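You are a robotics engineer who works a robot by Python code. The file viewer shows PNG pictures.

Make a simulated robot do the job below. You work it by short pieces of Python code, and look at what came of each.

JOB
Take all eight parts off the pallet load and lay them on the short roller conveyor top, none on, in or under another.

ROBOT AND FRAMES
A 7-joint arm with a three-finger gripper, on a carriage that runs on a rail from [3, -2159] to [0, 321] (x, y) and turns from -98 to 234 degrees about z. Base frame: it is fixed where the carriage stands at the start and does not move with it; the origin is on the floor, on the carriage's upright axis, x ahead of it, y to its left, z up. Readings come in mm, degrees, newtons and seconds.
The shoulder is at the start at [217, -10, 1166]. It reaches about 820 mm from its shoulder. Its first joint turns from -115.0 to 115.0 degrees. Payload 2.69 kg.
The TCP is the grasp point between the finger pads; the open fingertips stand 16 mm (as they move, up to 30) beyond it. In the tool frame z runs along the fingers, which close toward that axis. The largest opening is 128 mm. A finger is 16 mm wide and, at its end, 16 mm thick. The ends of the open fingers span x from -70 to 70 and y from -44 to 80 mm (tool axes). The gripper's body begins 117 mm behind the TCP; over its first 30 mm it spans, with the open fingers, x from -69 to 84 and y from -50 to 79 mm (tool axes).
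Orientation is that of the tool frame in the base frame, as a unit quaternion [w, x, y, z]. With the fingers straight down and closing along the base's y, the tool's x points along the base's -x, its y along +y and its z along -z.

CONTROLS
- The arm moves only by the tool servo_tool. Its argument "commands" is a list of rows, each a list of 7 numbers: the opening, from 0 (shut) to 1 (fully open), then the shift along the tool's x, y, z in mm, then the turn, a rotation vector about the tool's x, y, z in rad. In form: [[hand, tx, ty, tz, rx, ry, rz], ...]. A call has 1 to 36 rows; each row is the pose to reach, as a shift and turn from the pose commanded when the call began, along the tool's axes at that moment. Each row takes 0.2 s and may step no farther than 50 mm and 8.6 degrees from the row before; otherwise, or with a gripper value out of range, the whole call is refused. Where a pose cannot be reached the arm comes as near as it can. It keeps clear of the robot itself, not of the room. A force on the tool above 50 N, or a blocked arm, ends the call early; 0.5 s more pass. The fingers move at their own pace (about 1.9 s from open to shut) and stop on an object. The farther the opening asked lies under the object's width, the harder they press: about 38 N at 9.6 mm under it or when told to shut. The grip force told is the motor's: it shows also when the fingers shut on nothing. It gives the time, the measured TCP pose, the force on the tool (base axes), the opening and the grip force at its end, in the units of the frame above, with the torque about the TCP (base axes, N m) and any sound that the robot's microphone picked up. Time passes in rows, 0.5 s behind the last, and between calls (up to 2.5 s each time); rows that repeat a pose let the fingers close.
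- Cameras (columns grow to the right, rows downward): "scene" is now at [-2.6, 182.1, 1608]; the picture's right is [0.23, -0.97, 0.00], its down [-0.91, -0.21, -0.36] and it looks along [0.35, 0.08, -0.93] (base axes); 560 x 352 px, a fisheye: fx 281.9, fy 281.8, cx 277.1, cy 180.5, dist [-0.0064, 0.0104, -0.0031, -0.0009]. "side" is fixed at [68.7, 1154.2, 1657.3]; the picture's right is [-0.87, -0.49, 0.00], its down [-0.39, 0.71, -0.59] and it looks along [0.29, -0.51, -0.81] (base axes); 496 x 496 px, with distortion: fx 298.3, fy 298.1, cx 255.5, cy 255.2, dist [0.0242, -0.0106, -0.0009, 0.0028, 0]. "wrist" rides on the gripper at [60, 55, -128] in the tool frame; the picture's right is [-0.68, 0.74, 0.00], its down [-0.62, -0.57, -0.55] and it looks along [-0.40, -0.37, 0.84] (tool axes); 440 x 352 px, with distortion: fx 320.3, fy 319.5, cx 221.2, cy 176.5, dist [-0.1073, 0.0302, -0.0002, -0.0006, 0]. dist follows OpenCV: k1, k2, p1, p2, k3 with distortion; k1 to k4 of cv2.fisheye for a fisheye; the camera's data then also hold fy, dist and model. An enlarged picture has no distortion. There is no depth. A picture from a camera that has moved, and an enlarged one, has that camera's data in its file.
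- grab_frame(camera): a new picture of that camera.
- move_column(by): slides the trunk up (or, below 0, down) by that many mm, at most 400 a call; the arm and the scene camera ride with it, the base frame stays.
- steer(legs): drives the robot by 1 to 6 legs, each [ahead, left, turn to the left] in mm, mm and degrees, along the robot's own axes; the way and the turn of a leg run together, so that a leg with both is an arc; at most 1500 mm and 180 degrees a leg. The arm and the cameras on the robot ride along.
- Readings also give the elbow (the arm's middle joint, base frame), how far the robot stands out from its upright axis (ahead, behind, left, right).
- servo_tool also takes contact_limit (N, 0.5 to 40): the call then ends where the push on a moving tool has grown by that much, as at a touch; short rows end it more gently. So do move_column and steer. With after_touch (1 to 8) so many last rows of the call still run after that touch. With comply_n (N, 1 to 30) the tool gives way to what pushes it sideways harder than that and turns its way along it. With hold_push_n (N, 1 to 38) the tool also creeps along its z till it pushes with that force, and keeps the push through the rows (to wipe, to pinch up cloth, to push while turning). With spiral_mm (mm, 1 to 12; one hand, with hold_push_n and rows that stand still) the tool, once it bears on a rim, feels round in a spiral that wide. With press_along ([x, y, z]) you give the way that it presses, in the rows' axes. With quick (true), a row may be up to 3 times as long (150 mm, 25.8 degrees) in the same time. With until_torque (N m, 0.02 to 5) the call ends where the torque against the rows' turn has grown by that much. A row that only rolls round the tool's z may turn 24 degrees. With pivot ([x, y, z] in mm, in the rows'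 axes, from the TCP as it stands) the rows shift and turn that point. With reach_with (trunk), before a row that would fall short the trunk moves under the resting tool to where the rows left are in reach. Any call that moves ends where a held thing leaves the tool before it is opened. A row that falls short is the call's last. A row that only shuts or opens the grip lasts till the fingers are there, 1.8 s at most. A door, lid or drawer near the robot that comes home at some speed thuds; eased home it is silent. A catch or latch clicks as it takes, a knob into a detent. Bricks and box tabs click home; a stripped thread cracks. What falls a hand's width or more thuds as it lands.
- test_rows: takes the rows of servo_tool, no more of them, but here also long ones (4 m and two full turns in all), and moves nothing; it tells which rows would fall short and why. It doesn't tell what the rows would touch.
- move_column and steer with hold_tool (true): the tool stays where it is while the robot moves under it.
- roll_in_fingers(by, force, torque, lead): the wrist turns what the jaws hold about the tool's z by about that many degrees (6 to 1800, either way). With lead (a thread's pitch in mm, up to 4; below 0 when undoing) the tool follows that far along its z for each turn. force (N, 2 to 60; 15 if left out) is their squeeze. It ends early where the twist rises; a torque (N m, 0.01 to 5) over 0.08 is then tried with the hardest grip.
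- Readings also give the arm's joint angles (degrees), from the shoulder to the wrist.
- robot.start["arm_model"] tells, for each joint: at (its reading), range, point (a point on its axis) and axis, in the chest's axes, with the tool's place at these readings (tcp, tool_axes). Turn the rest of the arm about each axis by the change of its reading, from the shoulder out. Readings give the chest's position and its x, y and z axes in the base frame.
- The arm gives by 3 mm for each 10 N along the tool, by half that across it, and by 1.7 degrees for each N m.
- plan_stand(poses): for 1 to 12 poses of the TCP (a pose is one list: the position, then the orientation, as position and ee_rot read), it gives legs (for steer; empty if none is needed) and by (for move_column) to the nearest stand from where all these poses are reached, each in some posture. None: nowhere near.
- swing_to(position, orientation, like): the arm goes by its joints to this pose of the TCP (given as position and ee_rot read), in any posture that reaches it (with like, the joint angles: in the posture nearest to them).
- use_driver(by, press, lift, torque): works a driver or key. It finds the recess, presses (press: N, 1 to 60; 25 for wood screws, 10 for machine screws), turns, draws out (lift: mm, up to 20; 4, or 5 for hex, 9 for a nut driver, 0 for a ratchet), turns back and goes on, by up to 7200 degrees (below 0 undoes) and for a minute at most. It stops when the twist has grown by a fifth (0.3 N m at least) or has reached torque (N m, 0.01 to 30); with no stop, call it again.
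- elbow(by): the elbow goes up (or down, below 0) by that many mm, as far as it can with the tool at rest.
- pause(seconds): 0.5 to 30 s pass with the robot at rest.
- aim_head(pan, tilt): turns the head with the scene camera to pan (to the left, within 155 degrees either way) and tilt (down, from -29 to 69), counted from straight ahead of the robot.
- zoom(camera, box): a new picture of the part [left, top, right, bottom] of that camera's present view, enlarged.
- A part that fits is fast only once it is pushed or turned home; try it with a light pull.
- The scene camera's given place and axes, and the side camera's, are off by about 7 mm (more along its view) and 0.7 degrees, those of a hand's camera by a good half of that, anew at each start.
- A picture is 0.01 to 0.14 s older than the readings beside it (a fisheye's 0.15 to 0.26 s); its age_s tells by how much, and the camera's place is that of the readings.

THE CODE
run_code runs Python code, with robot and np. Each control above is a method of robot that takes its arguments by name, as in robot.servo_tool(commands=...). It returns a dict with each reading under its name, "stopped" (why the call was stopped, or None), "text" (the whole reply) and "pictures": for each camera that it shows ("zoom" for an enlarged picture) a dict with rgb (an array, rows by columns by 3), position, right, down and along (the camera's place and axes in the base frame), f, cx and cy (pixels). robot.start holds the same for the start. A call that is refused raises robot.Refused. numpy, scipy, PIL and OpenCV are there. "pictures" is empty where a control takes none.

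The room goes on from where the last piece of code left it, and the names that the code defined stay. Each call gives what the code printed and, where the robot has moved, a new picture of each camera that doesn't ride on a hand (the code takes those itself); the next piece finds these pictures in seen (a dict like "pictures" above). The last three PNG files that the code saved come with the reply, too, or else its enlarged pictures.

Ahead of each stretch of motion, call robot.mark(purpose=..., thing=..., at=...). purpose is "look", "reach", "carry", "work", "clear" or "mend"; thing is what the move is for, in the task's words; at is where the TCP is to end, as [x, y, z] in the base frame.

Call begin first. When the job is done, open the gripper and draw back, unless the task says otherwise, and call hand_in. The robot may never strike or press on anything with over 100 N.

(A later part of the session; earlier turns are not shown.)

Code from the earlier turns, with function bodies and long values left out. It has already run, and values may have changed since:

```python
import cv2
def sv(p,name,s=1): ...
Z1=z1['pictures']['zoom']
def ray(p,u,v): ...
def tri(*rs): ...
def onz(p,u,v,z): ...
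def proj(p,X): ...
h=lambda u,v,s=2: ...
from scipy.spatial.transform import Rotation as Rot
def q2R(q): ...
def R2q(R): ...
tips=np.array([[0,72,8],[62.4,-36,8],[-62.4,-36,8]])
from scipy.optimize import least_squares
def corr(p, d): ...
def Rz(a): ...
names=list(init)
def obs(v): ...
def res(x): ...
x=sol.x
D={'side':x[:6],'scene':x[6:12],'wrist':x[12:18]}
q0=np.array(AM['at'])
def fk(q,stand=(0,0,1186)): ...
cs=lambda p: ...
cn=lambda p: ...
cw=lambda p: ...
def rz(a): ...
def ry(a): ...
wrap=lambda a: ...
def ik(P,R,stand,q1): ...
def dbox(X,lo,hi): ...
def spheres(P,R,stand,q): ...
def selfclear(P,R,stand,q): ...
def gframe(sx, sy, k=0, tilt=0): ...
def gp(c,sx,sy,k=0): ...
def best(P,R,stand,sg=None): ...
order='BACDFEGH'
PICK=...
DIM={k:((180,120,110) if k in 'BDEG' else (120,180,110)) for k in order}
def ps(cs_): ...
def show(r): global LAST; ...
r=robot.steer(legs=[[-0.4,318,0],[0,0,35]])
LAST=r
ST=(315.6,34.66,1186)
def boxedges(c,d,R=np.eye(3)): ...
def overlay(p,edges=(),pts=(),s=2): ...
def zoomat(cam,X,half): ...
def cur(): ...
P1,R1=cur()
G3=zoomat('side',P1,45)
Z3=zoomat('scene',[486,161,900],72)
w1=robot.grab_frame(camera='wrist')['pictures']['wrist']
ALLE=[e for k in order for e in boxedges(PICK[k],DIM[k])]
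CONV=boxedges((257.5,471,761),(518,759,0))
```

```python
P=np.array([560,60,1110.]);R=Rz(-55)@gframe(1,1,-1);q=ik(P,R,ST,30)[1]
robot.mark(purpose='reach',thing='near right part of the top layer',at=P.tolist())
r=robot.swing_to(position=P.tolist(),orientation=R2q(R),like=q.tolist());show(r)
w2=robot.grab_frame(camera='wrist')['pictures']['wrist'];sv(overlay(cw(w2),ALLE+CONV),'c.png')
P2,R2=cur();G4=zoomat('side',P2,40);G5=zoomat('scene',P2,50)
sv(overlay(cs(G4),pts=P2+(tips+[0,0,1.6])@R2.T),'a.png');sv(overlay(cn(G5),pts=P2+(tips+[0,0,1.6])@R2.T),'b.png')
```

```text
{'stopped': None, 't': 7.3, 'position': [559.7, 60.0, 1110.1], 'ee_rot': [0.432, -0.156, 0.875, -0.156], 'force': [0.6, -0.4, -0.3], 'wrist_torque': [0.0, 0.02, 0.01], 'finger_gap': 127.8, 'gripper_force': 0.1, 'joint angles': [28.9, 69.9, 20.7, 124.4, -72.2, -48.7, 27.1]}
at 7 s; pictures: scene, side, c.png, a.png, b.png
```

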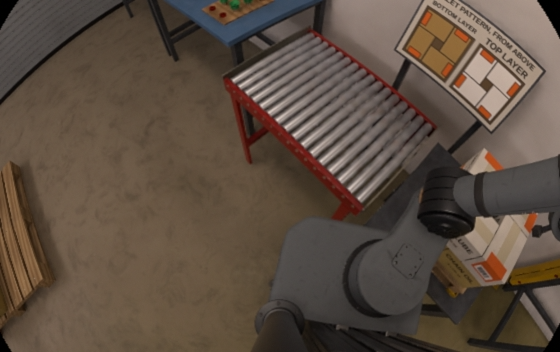

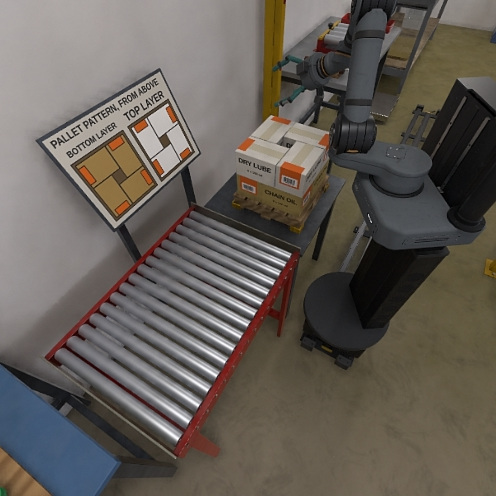

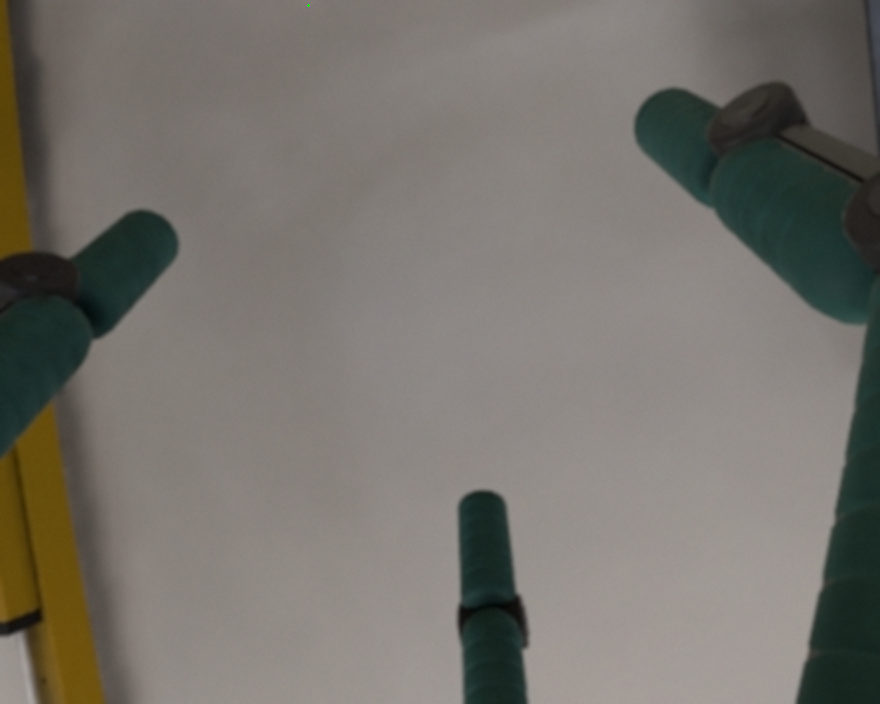

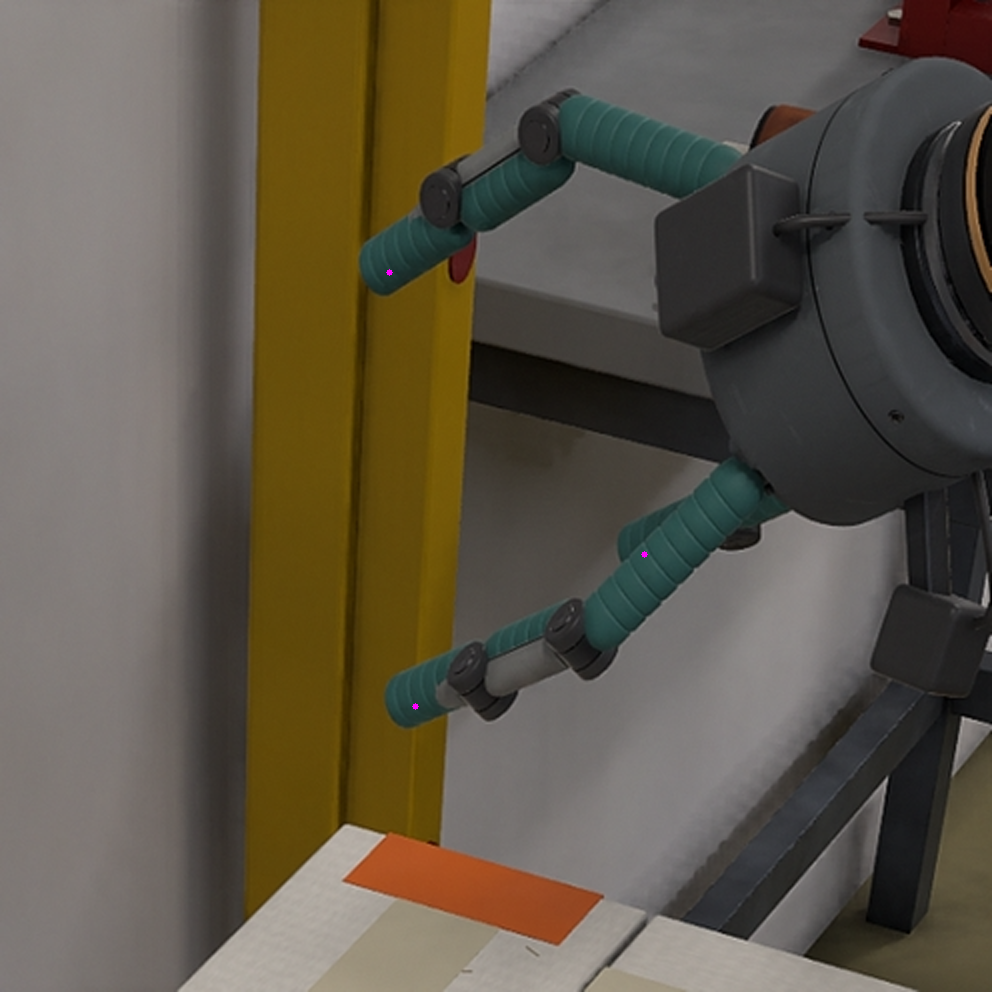

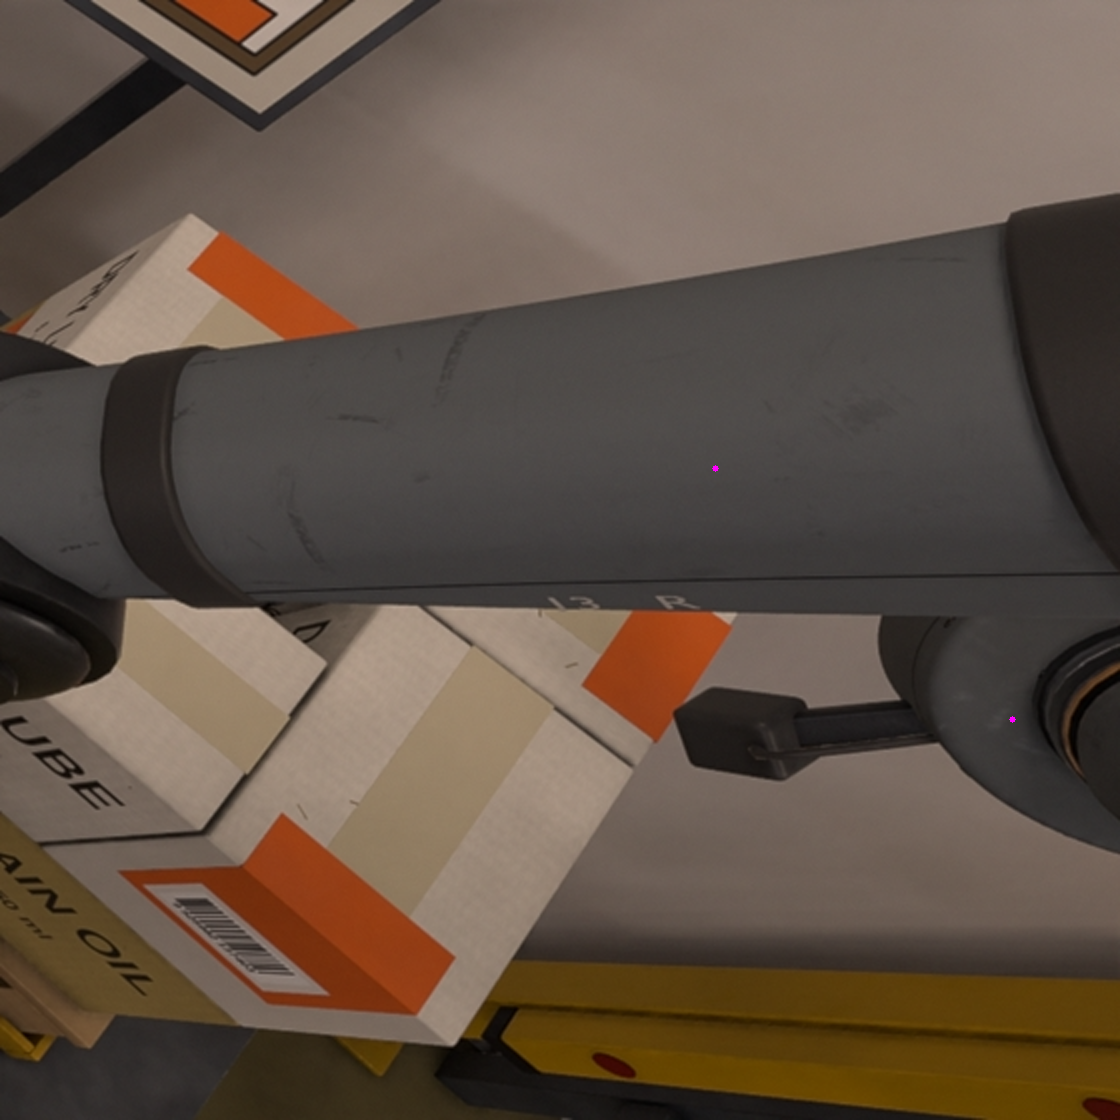

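```python
from scipy.interpolate import BSpline
from scipy.spatial.transform import Slerp
RG_=gframe(1,1,-1);AX=RG_[:,2]
CMD=[P.copy(),R.copy()]
def curve(ctrl,n=400):
    ctrl=np.array(ctrl,float);k=min(2,len(ctrl)-1);m=len(ctrl)
    kn=np.r_[np.zeros(k),np.linspace(0,1,m-k+1),np.ones(k)]
    return BSpline(kn,ctrl,k)(np.linspace(0,1,n))
def timed(X,vmax=230,acc=450,v0=None,v1=None):
    # v0/v1: (distance, speed) slow zones at the start / end
    ds=np.linalg.norm(np.diff(X,axis=0),axis=1);s=np.r_[0,np.cumsum(ds)]
    T=np.diff(X,axis=0)/ds[:,None];kap=np.r_[0,np.linalg.norm(np.diff(T,axis=0),axis=1)/ds[1:],0]
    v=np.minimum(vmax,np.sqrt(acc/np.maximum(kap,1e-9)))
    if v0:v[s<v0[0]]=np.minimum(v[s<v0[0]],v0[1])
    if v1:v[s>s[-1]-v1[0]]=np.minimum(v[s>s[-1]-v1[0]],v1[1])
    v[0]=v[-1]=0
    for i in range(1,len(v)):v[i]=min(v[i],np.sqrt(v[i-1]**2+2*acc*ds[i-1]))
    for i in range(len(v)-2,-1,-1):v[i]=min(v[i],np.sqrt(v[i+1]**2+2*acc*ds[i]))
    t=np.r_[0,np.cumsum(2*ds/(v[1:]+v[:-1]))];n=int(np.ceil(t[-1]/.2));tt=np.linspace(0,t[-1],n+1)[1:]
    return np.stack([np.interp(tt,t,X[:,i]) for i in range(3)],1),np.interp(tt,t,s)/s[-1]
def mkrows(Ps,Rs,hands):
    Pc,Rc=CMD;hands=np.broadcast_to(hands,len(Ps))
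    return [[float(g)]+(Rc.T@(p-Pc)).tolist()+Rot.from_matrix(Rc.T@R_).as_rotvec().tolist() for p,R_,g in zip(Ps,Rs,hands)]
def plan(via,Rend=None,span=(0,1),**kw):
    Ps,f=timed(curve([CMD[0]]+list(via)),**kw)
    Rend=CMD[1] if Rend is None else Rend
    Rs=Slerp([0,1],Rot.from_matrix([CMD[1],Rend]))(np.clip((f-span[0])/(span[1]-span[0]),0,1)).as_matrix()
    return Ps,Rs
def run(Ps,Rs,hands,**kw):
    r=robot.servo_tool(commands=mkrows(Ps,Rs,hands),**kw);show(r)
    if r['stopped']: print(r['text']);CMD[:]=cur()
    else: CMD[:]=[np.array(Ps[-1]),np.array(Rs[-1])]
    extra=[l for l in r['text'].split('\n') if l.split(':')[0] not in robot.start]
    if extra and not r['stopped']:print(extra)
    Pm,Rm=cur();print('  off',Pm-CMD[0],np.degrees(Rot.from_matrix(Rm@CMD[1].T).as_rotvec()),'chest z',r['chest position'][2])
    return r
NOW={k:np.array(PICK[k],float) for k in order}
def obstacles(skip=()):
    O={k:((c[0],c[1],c[2]-110),(c[0]+DIM[k][0],c[1]+DIM[k][1],c[2])) for k,c in NOW.items() if k not in skip}
    O.update(pallet=((320,-5,668),(652,327,742)),table=((255,-110,0),(778,432,668)),conv=((256,470,0),(777,1231,744)),plateR=((256,468,700),(777,475,762)),plateL=((256,1226,700),(777,1232,762)),sign=((820,285,0),(1000,812,1200)),wall=((960,-2000,0),(1100,2000,2500)),blue=((340,1280,0),(1000,2000,860)))
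    return O
GS=[(np.array([t[0],t[1],z]),rr) for t in tips for z,rr in ((9,9),(-10,9),(-28,13),(-50,12),(-70,14))]+[(np.array([t[0]*.72,t[1]*.72,-94]),11) for t in tips]+[(np.array([0,0,-165.]),62),(np.array([60,55,-136.]),24),(np.array([0,0,-220.]),48),(np.array([0,0,-280.]),60)]
GX=np.array([g[0] for g in GS]);GR=np.array([g[1] for g in GS])
def clearance(Ps,Rs,skip=()):
    out={}
    for k,(lo,hi) in obstacles(skip).items():
        d=min((dbox(p+GX@R_.T,lo,hi)-GR).min() for p,R_ in zip(Ps,Rs))
        if d<60: out[k]=round(float(d))
    return out
pre=NOW['B']-10*AX
Ps,Rs=plan([(420,-10,1095),pre-70*AX+[15,0,15],pre],RG_,span=(0,.8),vmax=190)
print(Ps.round(),clearance(Ps,Rs),robot.test_rows(commands=mkrows(Ps,Rs,1))['text'])
print(np.degrees([Rot.from_matrix(a.T@b).magnitude() for a,b in zip(Rs[:-1],Rs[1:])]))
```

```text
[[ 553.   56. 1109.]
 [ 532.   46. 1107.]
 [ 500.   31. 1102.]
 [ 468.   16. 1096.]
 [ 436.    3. 1089.]
 [ 404.  -10. 1079.]
 [ 373.  -20. 1065.]
 [ 344.  -25. 1045.]
 [ 327.  -23. 1021.]
 [ 323.  -11.  994.]
 [ 328.    1.  974.]
 [ 330.    5.  968.]] {'B': 50} every row is in reach
[4.84 7.16 7.26 7.26 7.26 7.26 7.26 5.08 0.   0.   0.  ]
at 7 s; pictures: scene, side
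```

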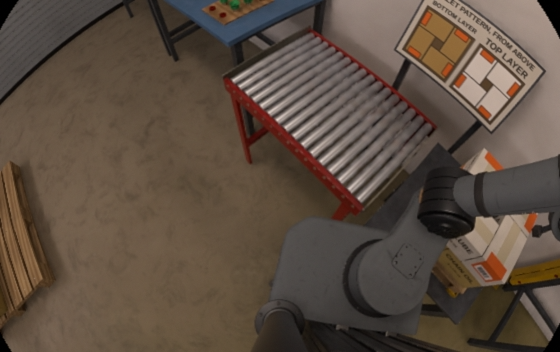

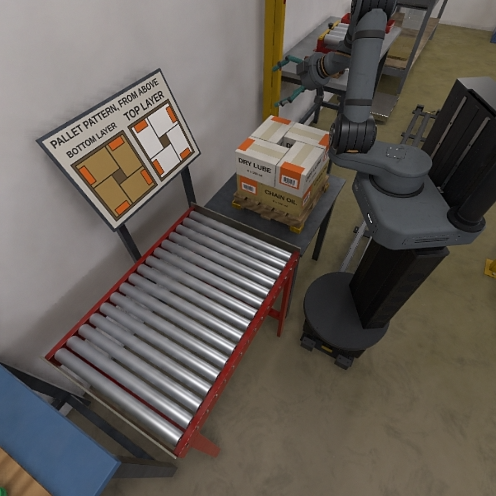

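```python
robot.mark(purpose='reach',thing='near right part of the top layer',at=pre.tolist())
r=run(Ps,Rs,1)
w3=robot.grab_frame(camera='wrist')['pictures']['wrist'];sv(overlay(cw(w3),boxedges(NOW['B'],DIM['B'])+boxedges(NOW['A'],DIM['A'])+boxedges(NOW['C'],DIM['C']),s=3),'c.png')
P3,R3=cur()
```

```text
{'stopped': None, 't': 10.1, 'position': [330.0, 4.8, 968.3], 'ee_rot': [0.457, -0.542, 0.702, 0.061], 'force': [0.6, -1.1, -0.3], 'wrist_torque': [0.01, 0.02, 0.01], 'finger_gap': 127.8, 'gripper_force': 0.1, 'joint angles': [71.2, 54.5, 58.2, 90.1, -115.9, -95.6, 20.6]}
["joints allow a turn about the tool's z of: [160.0, -260.0]"]
  off [-0.23 -0.43  0.53] [ 0.1  -0.18  0.31] chest z 1186.2
at 10 s; pictures: scene, side, c.png
```

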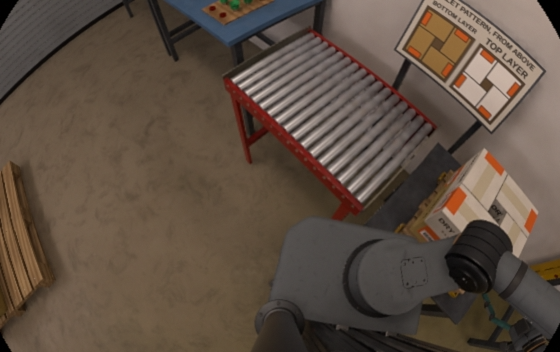

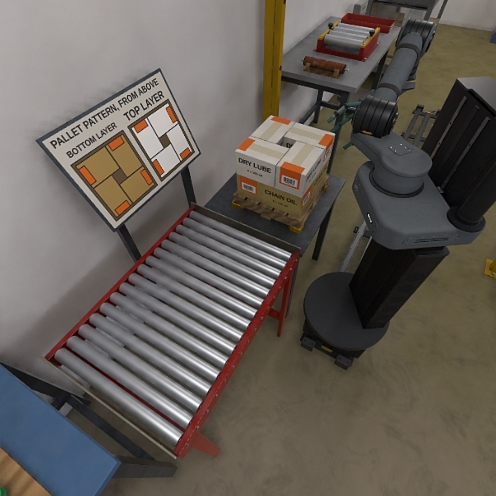

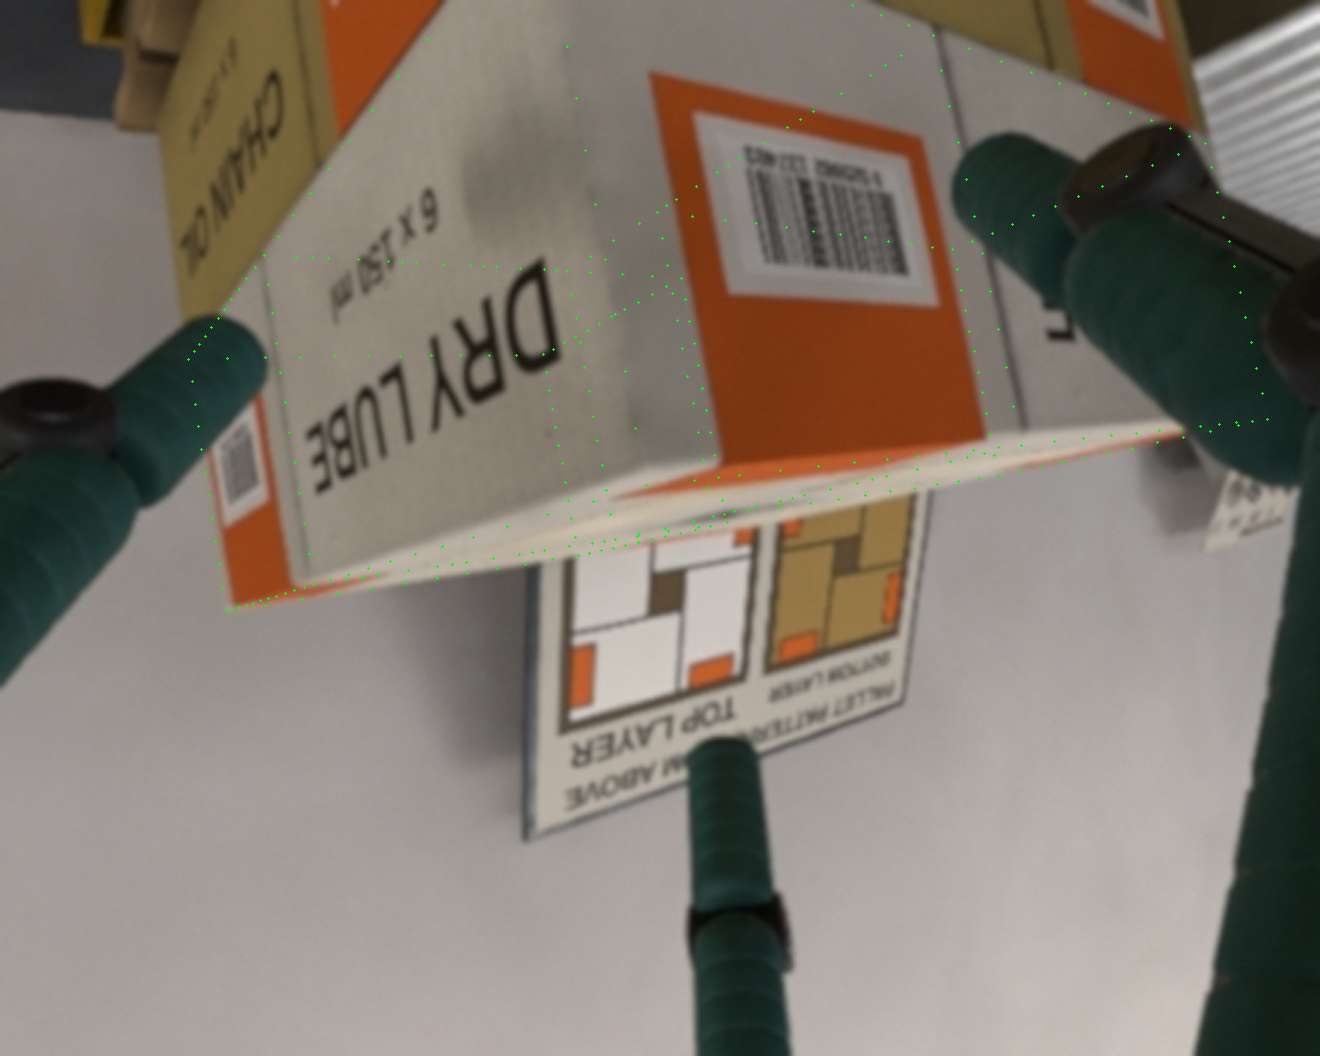

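```python
obs0=obs
def obs(v):
    O=obs0(v)
    L=lambda a,b,c=0:np.array([v['lx'],v['ly'],v['lz']])+Rz(v['la'])@np.array([a,b,c])
    s=v['ls']/2;i=s-v['lw'];H=v['lh']
    for X,a in [(L(-s,-s),(640,469)),(L(-s,-i),(1028,428)),(L(-s,-i,-H),(937,28)),(L(i,-s),(307,578)),(L(i,-s,-H),(262,247)),(L(s,-s),(228,606)),(L(-s,i,-H),(1053,72)),(L(-i,-s,-H),(320,163))]:
        O.append(('wrist',w3,X,h(*a,3),1))
    for X,a in [(L(s,s),(373,205)),(L(s,-s),(794,502)),(L(-s,-s),(573,837)),(L(-s,-i),(385,674)),(L(-s,-s,-H),(410,819)),(L(i,-s),(710,627)),(L(s,i),(530,317))]:
        O.append(('scene',Z3,X,h(*a),1.2))
    for t,a in zip(tips,[(508,714),(721,430),(273,458)]):O.append(('side',G3,P1+R1@np.array([t[0],t[1],v['tipz']]),h(*a),2))
    for t,a in zip(tips[[0,2]],[(412,700),(385,267)]):O.append(('side',G4,P2+R2@np.array([t[0],t[1],v['tipz']]),h(*a),2))
    O.append(('wrist',w1,np.array([v['cx'],v['cy'],v['cz']])+Rz(v['ca'])@np.array([v['cw']/2,-v['cl']/2,0]),h(345,422),1.2))
    return O
x[18+names.index('cr')]=0
sol=least_squares(lambda x:np.r_[res(x),x[18+names.index('cr')]],x)
x=sol.x;D={'side':x[:6],'scene':x[6:12],'wrist':x[12:18]};V=dict(zip(names,x[18:]))
sd=np.sqrt(np.diag(np.linalg.pinv(sol.jac.T@sol.jac)))
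print(D);print({n:(round(float(V[n]),1),round(float(s),1)) for n,s in zip(names,sd[18:])});print(np.sqrt(np.mean(sol.fun**2)));print(sol.fun.round(1)[-62:])
```

```text
{'side': array([ 2.76,  1.66, -8.28,  0.17, -0.27, -0.16]), 'scene': array([ 1.28, -6.27,  5.19,  0.6 , -0.97, -0.44]), 'wrist': array([ 2.63, -0.62, -1.59, -0.08, -0.01, -0.18])}
{'lx': (485.7, 0.4), 'ly': (159.8, 0.6), 'lz': (959.1, 0.6), 'la': (0.0, 0.1), 'ls': (300.5, 0.5), 'lw': (120.4, 0.3), 'lh': (109.0, 0.4), 'cx': (516.0, 1.3), 'cy': (848.9, 1.3), 'cz': (758.1, 2.0), 'ca': (-0.0, 0.1), 'cw': (518.3, 1.9), 'cl': (758.8, 2.0), 'cr': (-0.0, 1.0), 'cb': (34.5, 2.2), 'cbl': (689.3, 2.3), 's1': (120.8, 0.7), 's2': (78.7, 0.6), 'sy': (511.3, 1.3), 'sz': (65.5, 3.1), 'fx': (257.2, 1.5), 'fy': (541.8, 2.1), 'tz': (665.0, 3.0), 'tx': (516.6, 1.7), 'ty': (159.6, 1.2), 'tw': (518.8, 2.5), 'tl': (539.6, 3.0), 'ta': (0.1, 0.2), 'tipz': (11.5, 0.8)}
0.6666132242775192
[-0.   0.2 -1.2  2.3 -0.1 -1.1  1.  -0.4 -0.3  0.5 -1.3 -0.4  0.4 -0.2 -0.5  1.7  0.1  0.1 -0.4 -0.6  0.2 -0.4 -0.5  0.3  1.   0.7  0.5 -0.6 -0.4 -0.9  0.4
 -0.6  0.5 -0.4 -0.1 -0.4 -0.6  0.1 -0.4 -0.4  0.  -0.7  0.5  0.3 -0.8  0.3 -0.4 -0.3  0.2 -1.   0.5  1.  -1.6 -0.7  0.7 -0.2 -0.3 -0.2 -0.  -0.5  1.6 -0. ]
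at 10 s; pictures: none, as the robot has not moved
```

```python
x0,y0,zt=335.5,9.6,959.1;HB=109.2
PICK=dict(B=(x0,y0,zt),A=(x0,y0+120.6,zt),C=(x0+180.6,y0,zt),D=(x0+120.6,y0+180.6,zt),F=(x0,y0,zt-HB),E=(x0,y0+180.6,zt-HB),G=(x0+120.6,y0,zt-HB),H=(x0+180.6,y0+120.6,zt-HB))
NOW={k:np.array(PICK[k],float) for k in order}
g=NOW['B']+68*AX
robot.mark(purpose='reach',thing='near right part of the top layer',at=g.tolist())
Ps,Rs=plan([g],v1=(12,40),vmax=120);r=run(Ps,Rs,1)
if np.linalg.norm(r['force'])<3:
    r=run([g]*3,[RG_]*3,[0.94,0.89,0.84])
w4=robot.grab_frame(camera='wrist')['pictures']['wrist'];sv(overlay(cw(w4),boxedges(NOW['B'],DIM['B']),s=2),'c.png')
sv(overlay(cs(zoomat('side',g,35)),boxedges(NOW['B'],DIM['B'])),'a.png')
```

```text
{'stopped': None, 't': 11.7, 'position': [375.9, 50.2, 918.5], 'ee_rot': [0.458, -0.541, 0.703, 0.061], 'force': [0.7, 0.3, 0.0], 'wrist_torque': [0.0, -0.01, -0.01], 'finger_gap': 127.8, 'gripper_force': 0.0, 'joint angles': [60.6, 60.7, 63.5, 93.8, -115.4, -84.6, 12.1]}
["joints allow a turn about the tool's z of: [170.0, -250.0]"]
  off [ 1.14  1.34 -1.34] [ 0.21 -0.2   0.16] chest z 1184.5
{'stopped': None, 't': 12.9, 'position': [374.6, 49.2, 919.9], 'ee_rot': [0.455, -0.542, 0.704, 0.06], 'force': [-3.2, -3.1, 4.8], 'wrist_torque': [0.0, -0.05, -0.01], 'finger_gap': 120.0, 'gripper_force': 34.9, 'joint angles': [60.5, 60.9, 63.2, 94.1, -115.5, -84.4, 12.1]}
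['mean force: [-1.14, -1.08, 2.17]', "joints allow a turn about the tool's z of: [170.0, -250.0]"]
  off [-0.16  0.34  0.06] [-0.12  0.02  0.15] chest z 1184.8
at 13 s; pictures: scene, side, c.png, a.png
```

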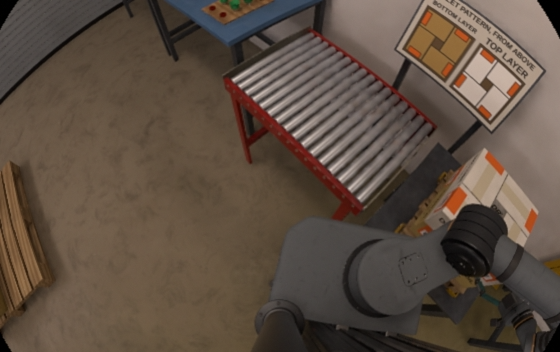

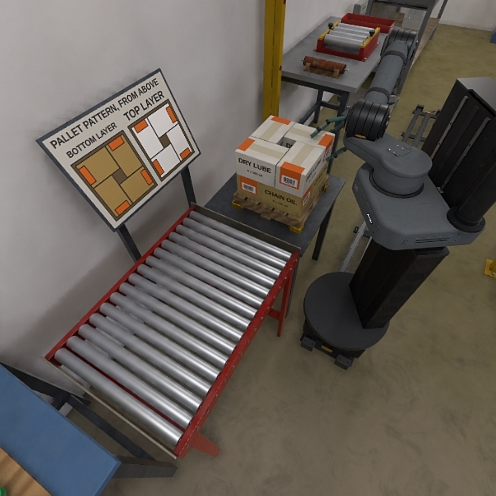

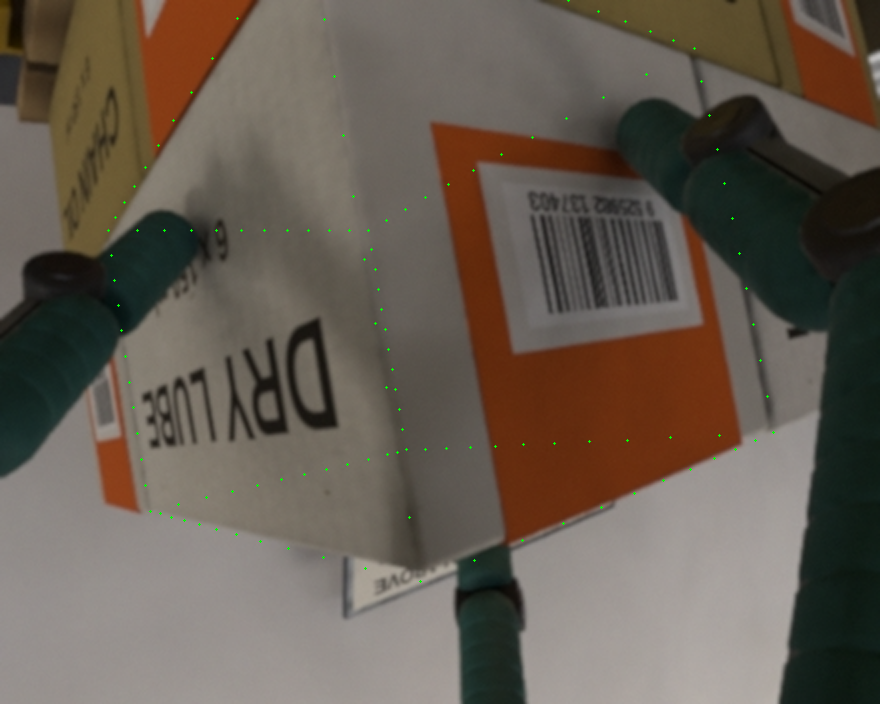

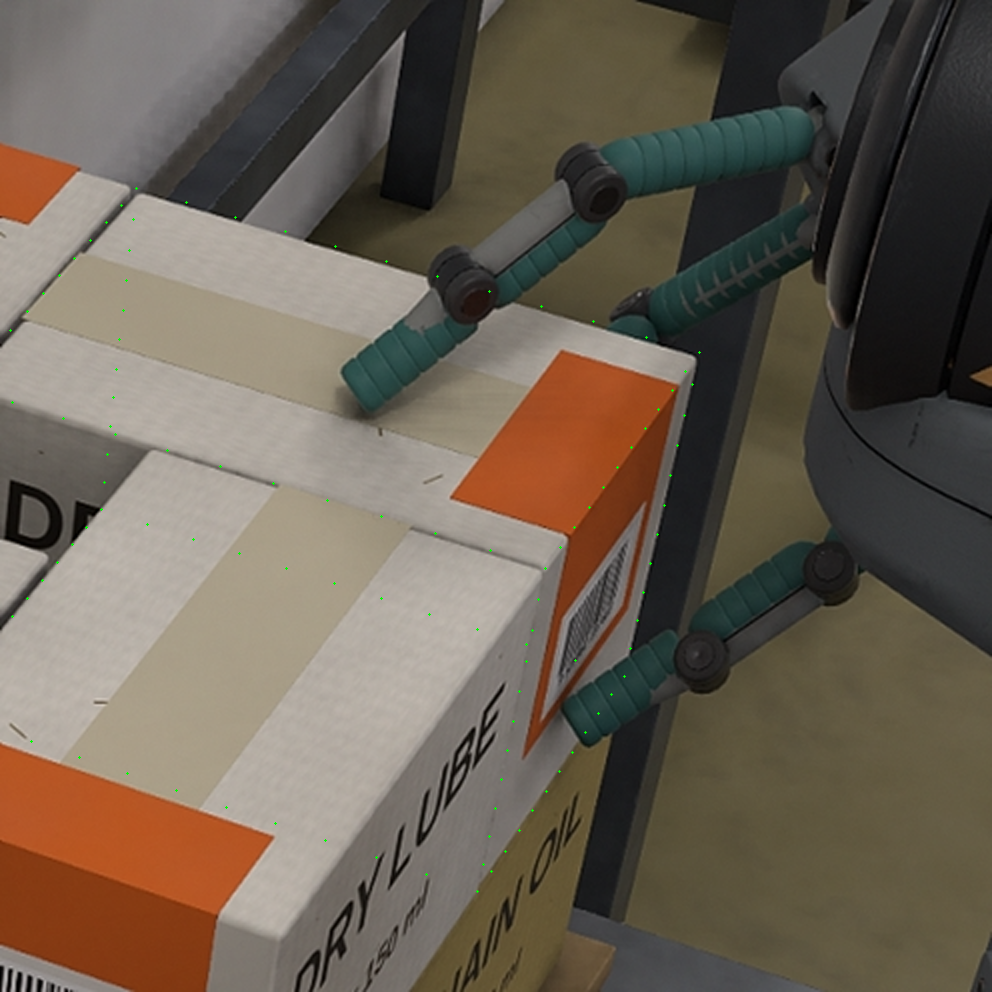

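```python
robot.mark(purpose='carry',thing='first part (top layer)',at=(g+[0,0,12]).tolist())
Ps=[g+np.array([-2,-2,12])*f for f in (.15,.45,.8,1,1,1)]
r=run(Ps,[RG_]*6,0.75)
w5=robot.grab_frame(camera='wrist');show(w5) if 'position' in w5 else None;w5=w5['pictures']['wrist'];sv(overlay(cw(w5),boxedges(NOW['B']+[-2,-2,12],DIM['B']),s=2),'c.png')
sv(overlay(cs(zoomat('side',g,35)),boxedges(NOW['B']+[-2,-2,12],DIM['B'])),'a.png')
```

```text
{'stopped': None, 't': 14.2, 'position': [371.1, 43.4, 931.8], 'ee_rot': [0.453, -0.54, 0.707, 0.058], 'force': [-6.2, -4.9, -0.9], 'wrist_torque': [-0.11, 0.08, -0.09], 'finger_gap': 102.5, 'gripper_force': 22.2, 'joint angles': [61.2, 60.6, 61.1, 94.6, -115.7, -85.5, 13.6]}
['mean force: [-6.03, -5.46, -2.31]', "joints allow a turn about the tool's z of: [170.0, -260.0]"]
  off [-1.66 -3.46 -0.04] [-0.32  0.23 -0.29] chest z 1184.9
at 14 s; pictures: scene, side, c.png, a.png
```

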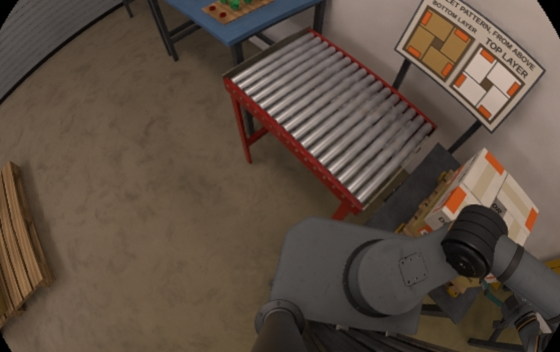

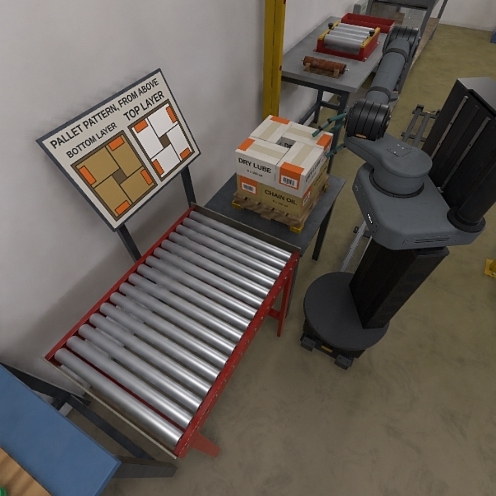

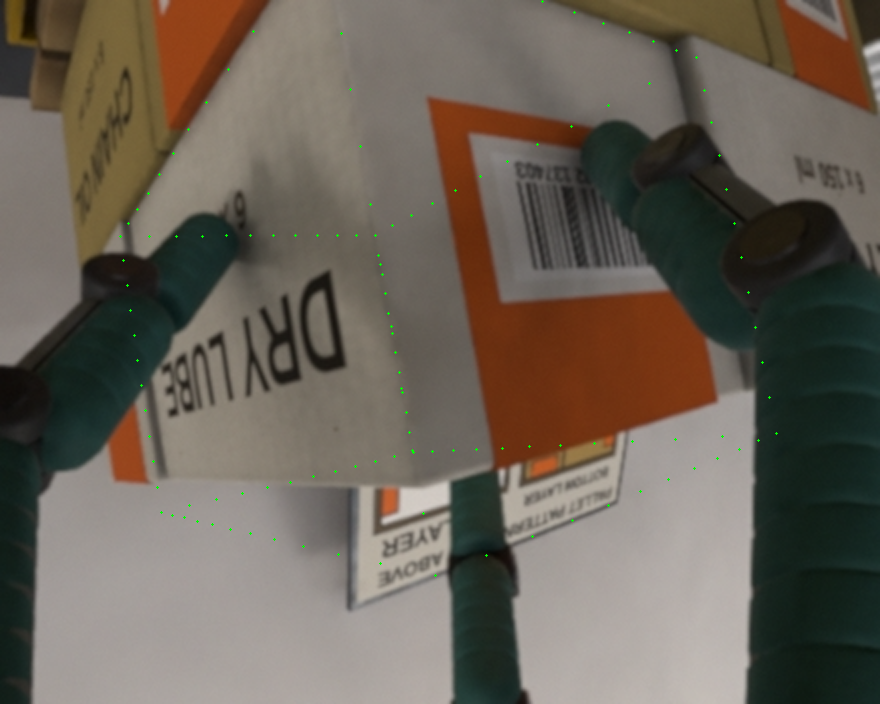

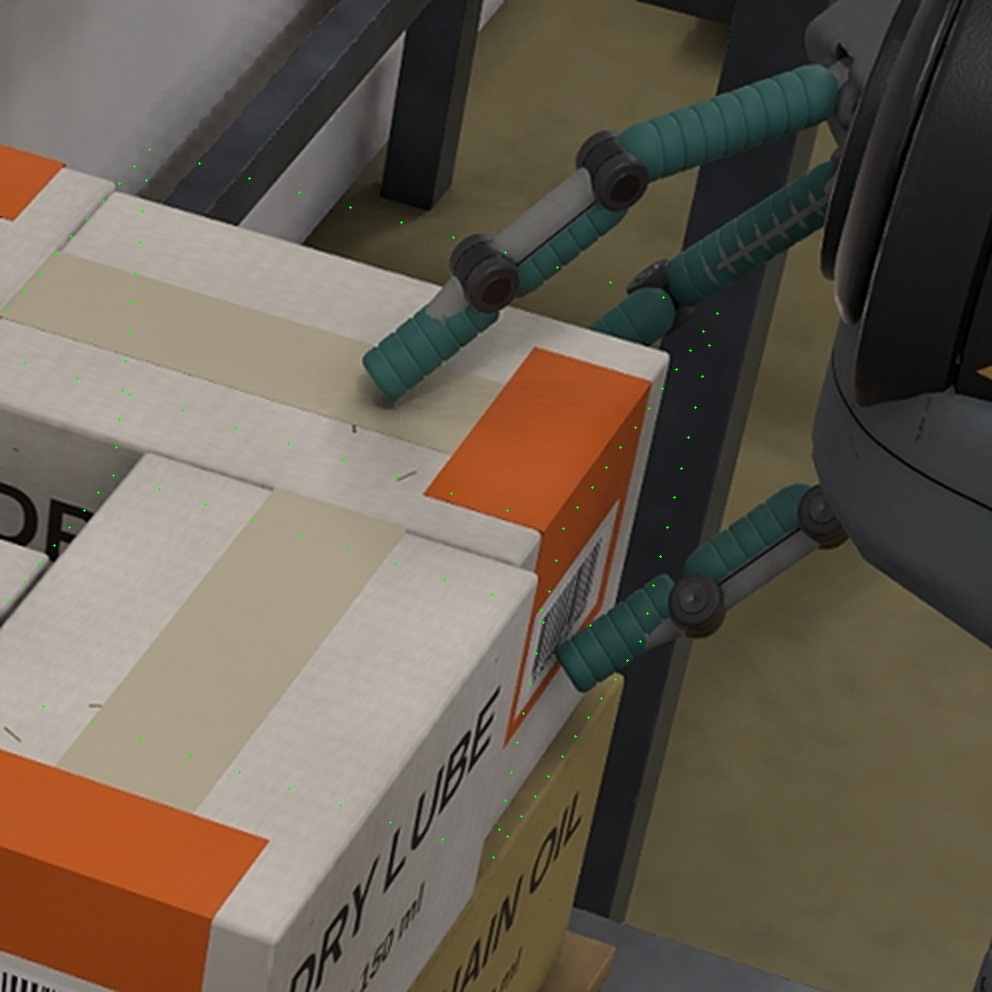

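```python
r=robot.pause(seconds=0.5);show(r);print(r['text'])
```

```text
{'stopped': None, 't': 14.7, 'position': [371.4, 43.5, 932.0], 'ee_rot': [0.454, -0.54, 0.707, 0.059], 'force': [-4.8, -6.2, -2.1], 'wrist_torque': [-0.23, 0.06, -0.03], 'finger_gap': 102.2, 'gripper_force': 21.2, 'joint angles': [61.2, 60.6, 61.1, 94.6, -115.7, -85.6, 13.7]}
t: 14.7
position: [371.4, 43.5, 932.0]
ee_rot: [0.454, -0.54, 0.707, 0.059]
force: [-4.8, -6.2, -2.1]
mean force: [-5.42, -5.81, -1.44]
wrist_torque: [-0.23, 0.06, -0.03]
finger_gap: 102.2
gripper_force: 21.2
joint angles: [61.2, 60.6, 61.1, 94.6, -115.7, -85.6, 13.7]
elbow: [205.6, 10.0, 1291.9]
trunk travel left (down, up): [-803.0, 187.0]
robot x, y, heading: [-2.6, 315.8, 34.6]
stands out: [224.0, 1626.0, 246.0, 2279.0]
chest position: [-0.4, 314.9, 1184.8]
chest axes: [[0.8223, 0.569, 0.0009], [-0.569, 0.8223, 0.0003], [-0.0006, -0.0007, 1.0]]
head pan, tilt: [13.1, 68.8]
at 15 s; pictures: scene, side
```

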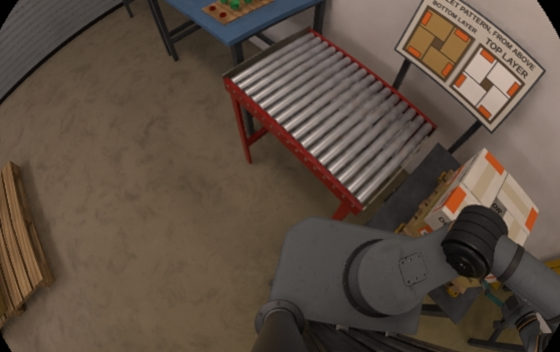

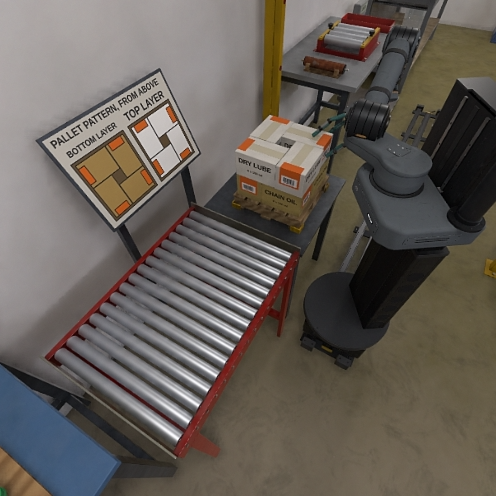

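```python
Wa=robot.zoom(camera='wrist',box=[60,80,160,160])['pictures']['zoom']
Wb=robot.zoom(camera='wrist',box=[260,40,360,120])['pictures']['zoom']
P5,R5=cur()
def tipsat(gap,z=0):
    Rr=gap/2+8;zz=30-61*(1-np.cos(np.arcsin((Rr-33)/61)))
    return np.array([[Rr*np.cos(a),Rr*np.sin(a),zz+z] for a in np.radians([90,-30,210])])
T=P5+tipsat(102.2)@R5.T
Sa=zoomat('side',T[0],12);Sb=zoomat('side',T[2],12)
sv(np.vstack([np.hstack([Wa['rgb'][:350],Wb['rgb'][:350]]),np.hstack([cv2.resize(Sa['rgb'],(440,440)),cv2.resize(Sb['rgb'],(440,440))])]),'a.png')
Sc=zoomat('side',[400,310,850],41);sv(Sc,'b.png',2)
```

```text
at 15 s; pictures: a.png, b.png
```

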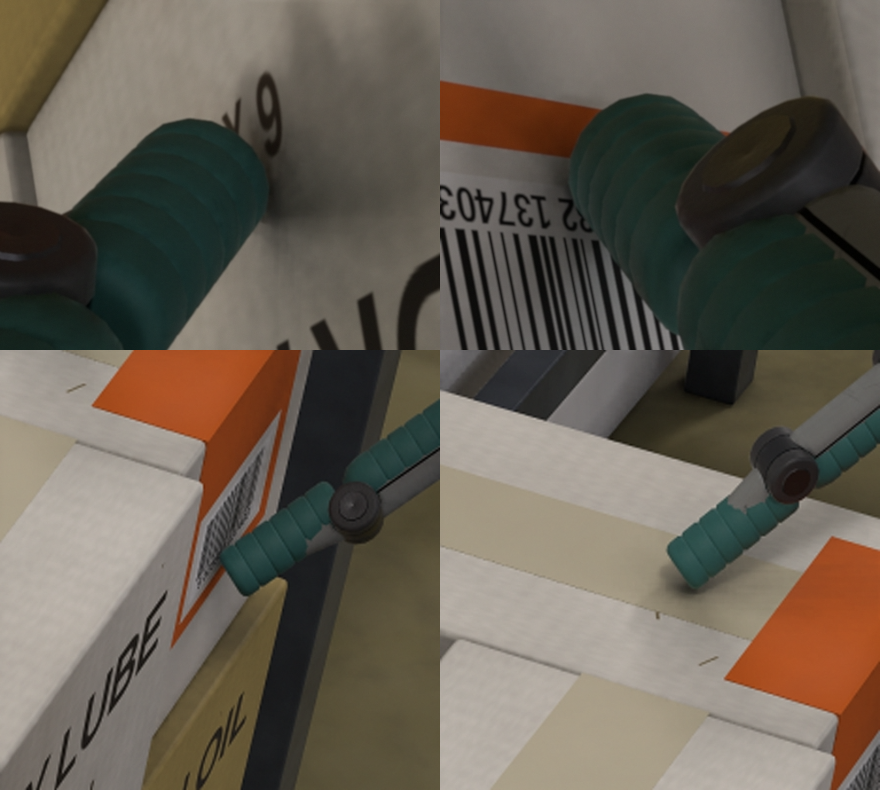

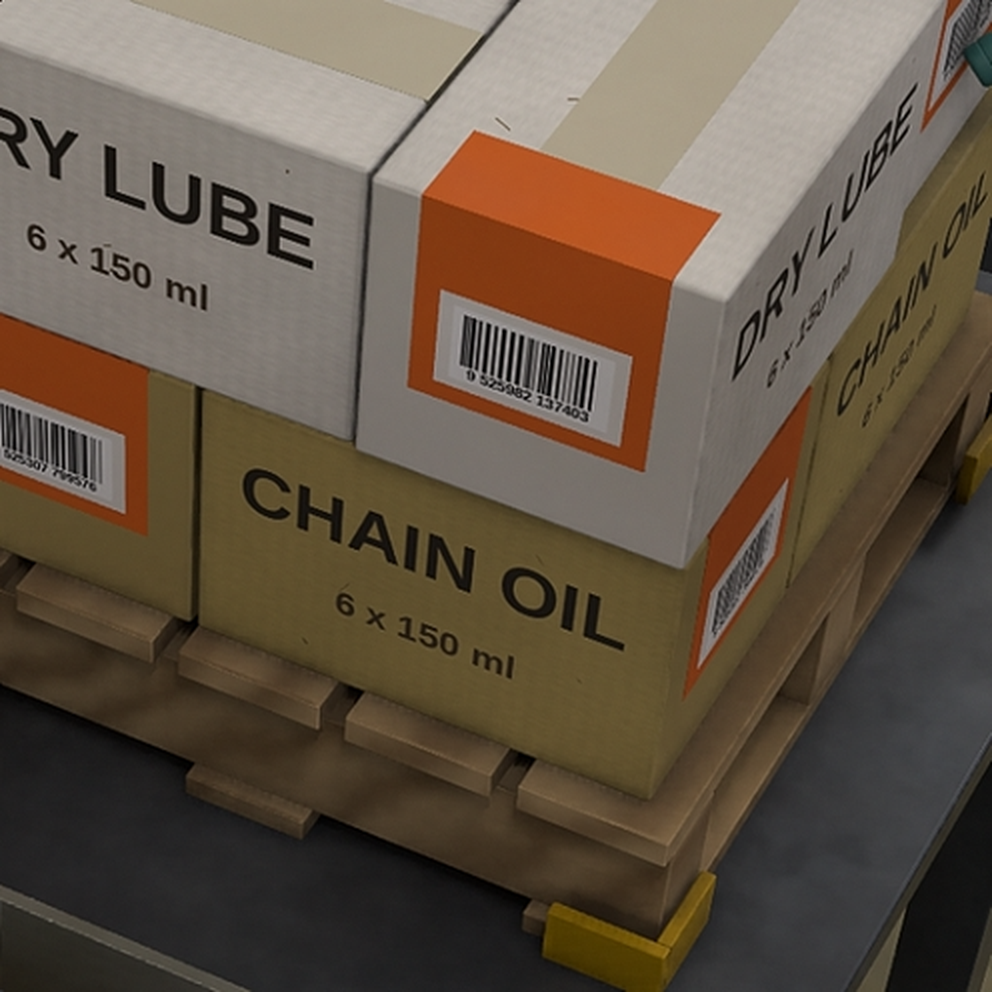

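```python
def onp(p,uv,ax,val):
    o,d=ray(p,*uv);return o+d*(val-o[ax])/d[ax]
for uv in [(466,470),(612,519),(456,583),(594,632),(180,629),(301,674)]: print(onp(cs(Z1),h(*uv),1,310))
for uv in [(495,435),(639,483)]: print(onp(cs(Z1),h(*uv),2,959.5))
print('now')
for uv in [(474,131),(720,213),(421,197),(673,282)]: print(onp(cs(Sc),h(*uv),2,959.5))
for uv in [(421,197),(673,282),(408,388),(644,471),(357,446),(686,571)]: print(onp(cs(Sc),h(*uv),1,313.5))
for uv in [(147,535),(199,621),(649,798)]: print(onp(cs(Sc),h(*uv),1,310))
print('wrist')
for uv in [(650,71),(922,137),(987,438),(721,464)]: print(onp(cw(w3),h(*uv,3),0,335.5))
for uv in [(431,122),(742,443),(506,543),(545,1),(692,54)]: print(onp(cw(w4),h(*uv,2),0,336))
```

```text
[436.11 310.   960.45]
[352.67 310.   961.25]
[436.76 310.   884.92]
[353.31 310.   885.61]
[620.6  310.   772.85]
[534.57 310.   774.23]
[436.35 274.88 959.5 ]
[353.1  274.39 959.5 ]
now
[437.8  276.75 959.5 ]
[354.38 276.22 959.5 ]
[437.62 313.96 959.5 ]
[353.44 313.06 959.5 ]
[437.83 313.5  959.11]
[353.29 313.5  959.87]
[437.27 313.5  884.58]
[353.65 313.5  885.67]
[454.11 313.5  853.07]
[334.59 313.5  851.78]
[535.86 310.   774.39]
[514.2  310.   742.67]
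[335.61 310.   742.34]
wrist
[335.5   28.23 884.24]
[335.5  112.02 884.15]
[335.5  113.21 959.09]
[335.5   27.77 959.44]
[336.    28.3  884.53]
[336.   112.56 958.64]
[336.    28.25 958.7 ]
[336.    67.26 851.13]
[336.   128.9  850.78]
at 15 s; pictures: none, as the robot has not moved
```

```python
# box frame: origin at centre, +x toward the label end, z up
BOX={'A':[395.5,223.5,904.5,90],'B':[433,73,904.5,180],'C':[581,100,904.5,-90],'D':[546,252,904.5,0],
     'E':[425.5,250,794.5,180],'F':[395.5,99.6,794.5,-90],'G':[546,69.6,794.5,0],'H':[576,220,794.5,90]}
BOX={k:np.array(v+[0,0],float) for k,v in BOX.items()}
HS=np.array([90,60,55.])
def bR(b): return Rot.from_rotvec(np.radians([b[4],b[5],0])).as_matrix()@Rz(b[3])
def mk_samples():
    S=[]
    def add(a,b,inw,nrm,kind):
        a,b=np.array(a,float),np.array(b,float);n=max(3,int(np.linalg.norm(b-a)/7))
        for t in (np.arange(n)+.7)/(n+.4):S.append((a+(b-a)*t,(b-a)/np.linalg.norm(b-a),inw,nrm,kind))
    Z=(0,0,1);X=(1,0,0)
    add((54,-42,55),(54,42,55),X,Z,0);add((90,-42,-20),(90,42,-20),Z,X,0)
    for s in (1,-1):
        add((54,42*s,55),(90,42*s,55),(0,-s,0),Z,0);add((90,42*s,55),(90,42*s,-20),(0,-s,0),X,0);add((-88,20*s,55),(50,20*s,55),(0,-s,0),Z,1)
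        for u in (1,-1):
            add((-90,59.6*s,54.6*u),(90,59.6*s,54.6*u),(0,s,0),(0,0,u),2);add((89.6*s,-60,54.6*u),(89.6*s,60,54.6*u),(s,0,0),(0,0,u),2);add((89.6*s,59.6*u,-55),(89.6*s,59.6*u,55),(s,0,0),(0,u,0),2)
    return [np.array(c,float) for c in zip(*S)]
SP,STn,SI,SN,SK=mk_samples()
def hidden(X,o,skip):
    hid=np.zeros(len(X),bool)
    for k,b in BOX.items():
        if k==skip:continue
        R_=bR(b);a=(X-b[:3])@R_;d=(o-X)@R_+1e-9
        t1=(-HS-a)/d;t2=(HS-a)/d;tn=np.minimum(t1,t2).max(1);tf=np.maximum(t1,t2).min(1)
        hid|=(tn<tf)&(tf>0.004)&(tn<1)
    return hid
from scipy.ndimage import map_coordinates,gaussian_filter
def chans(p):
    if '_c' not in p:
        I=gaussian_filter(p['rgb'].astype(float),(1,1,0))+8;s=I.sum(2)
        p['_c']=[(I[...,0]-I[...,1])/s,(I[...,1]-I[...,2])/s*3,np.log(s)*.5]
    return p['_c']
def visible(k,b,p):
    R_=bR(b);X=b[:3]+SP@R_.T;v=p['position']-X;v/=np.linalg.norm(v,axis=1)[:,None]
    f1=((SN@R_.T)*v).sum(1);f2=((SI@R_.T)*v).sum(1)
    m=np.where(SK<2,f1>.15,(f1>0)|(f2>0))&~hidden(X,p['position'],k)&((-v@p['along'])>.3)
    return X,m
def fitbox(k,pics,free=(0,1,3),wins=(14,8,4,2.5),quiet=False):
    b=BOX[k].copy();free=list(free)
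    for win in wins:
        M=[]
        for p in pics:
            X,m=visible(k,b,p);R_=bR(b);u=proj(p,X);H,W=p['rgb'].shape[:2]
            m&=(u[:,0]>4)&(u[:,0]<W-5)&(u[:,1]>4)&(u[:,1]<H-5)
            if win>8: m&=SK<2
            if not m.any():continue
            t=proj(p,X+STn@R_.T)-u;n=np.stack([-t[:,1],t[:,0]],1);n/=np.linalg.norm(n,axis=1)[:,None]
            n*=np.sign(((proj(p,X+SI@R_.T)-u)*n).sum(1)+1e-9)[:,None]
            sc=p['f']/np.linalg.norm(X-p['position'],axis=1);C=chans(p);idx=[];tg=[]
            for i in np.where(m)[0]:
                s=np.arange(-win*sc[i]-1,win*sc[i]+1,.25);c=(u[i]+s[:,None]*n[i]).T[::-1]
                G=[(map_coordinates(a,c+n[i][::-1,None]*.6,order=1,mode='nearest')-map_coordinates(a,c-n[i][::-1,None]*.6,order=1,mode='nearest'))/1.2 for a in C]
                gq=G[0] if SK[i]==0 else (G[1] if (SK[i]==1 and k in 'ABCD') else np.hypot(G[1],G[2]))
                j=gq.argmax()
                if 1<j<len(s)-2 and gq[j]>(.025,.008,.012)[int(SK[i])]:idx.append(i);tg.append(u[i]+s[j]*n[i])
            if idx:M.append((p,np.array(idx),np.array(tg),n[idx],sc[idx]))
        def f(z):
            c=b.copy();c[free]=z;R_=bR(c)
            return np.concatenate([((proj(p,c[:3]+SP[i]@R_.T)-tg)*n).sum(1)/sc*np.where(SK[i]==2,.6,1)*p.get('wt',1) for p,i,tg,n,sc in M])
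        s=least_squares(f,b[free],loss='cauchy',f_scale=win/5);b[free]=s.x
    BOX[k]=b
    if not quiet:print(k,b.round(1),'n',len(s.fun),'med',np.median(abs(s.fun)).round(2))
def draw(p,keys,s=1.5):
    im=cv2.resize(p['rgb'],None,fx=s,fy=s,interpolation=cv2.INTER_CUBIC)
    for k in keys:
        X,m=visible(k,BOX[k],p)
        if m.any():
            for u in (proj(p,X[m])+.5)*s-.5: cv2.circle(im,tuple(np.round(u).astype(int)),1,(0,255,0),-1)
    return im
def look(X,hs=62,hn=72): return [cs(zoomat('side',X,hs)),cn(zoomat('scene',X,hn))]
def sheet(pics,keys,name='a.png',H=560):
    sv(np.hstack([cv2.resize(im,(int(im.shape[1]*H/im.shape[0]),H)) for im in [draw(p,keys,H/p['rgb'].shape[0]) for p in pics]]),name)
pics=look([486,160,900])
for k in 'ABCD':fitbox(k,pics)
sheet(pics,'ABCD')
```

```text
A [395.9 224.  904.5  90.1   0.    0. ] n 391 med 0.52
B [432.6  73.8 904.5 180.4   0.    0. ] n 261 med 0.47
C [582.1 100.1 904.5 -89.8   0.    0. ] n 282 med 0.73
D [547.5 251.8 904.5   0.2   0.    0. ] n 366 med 0.61
at 15 s; pictures: a.png
```

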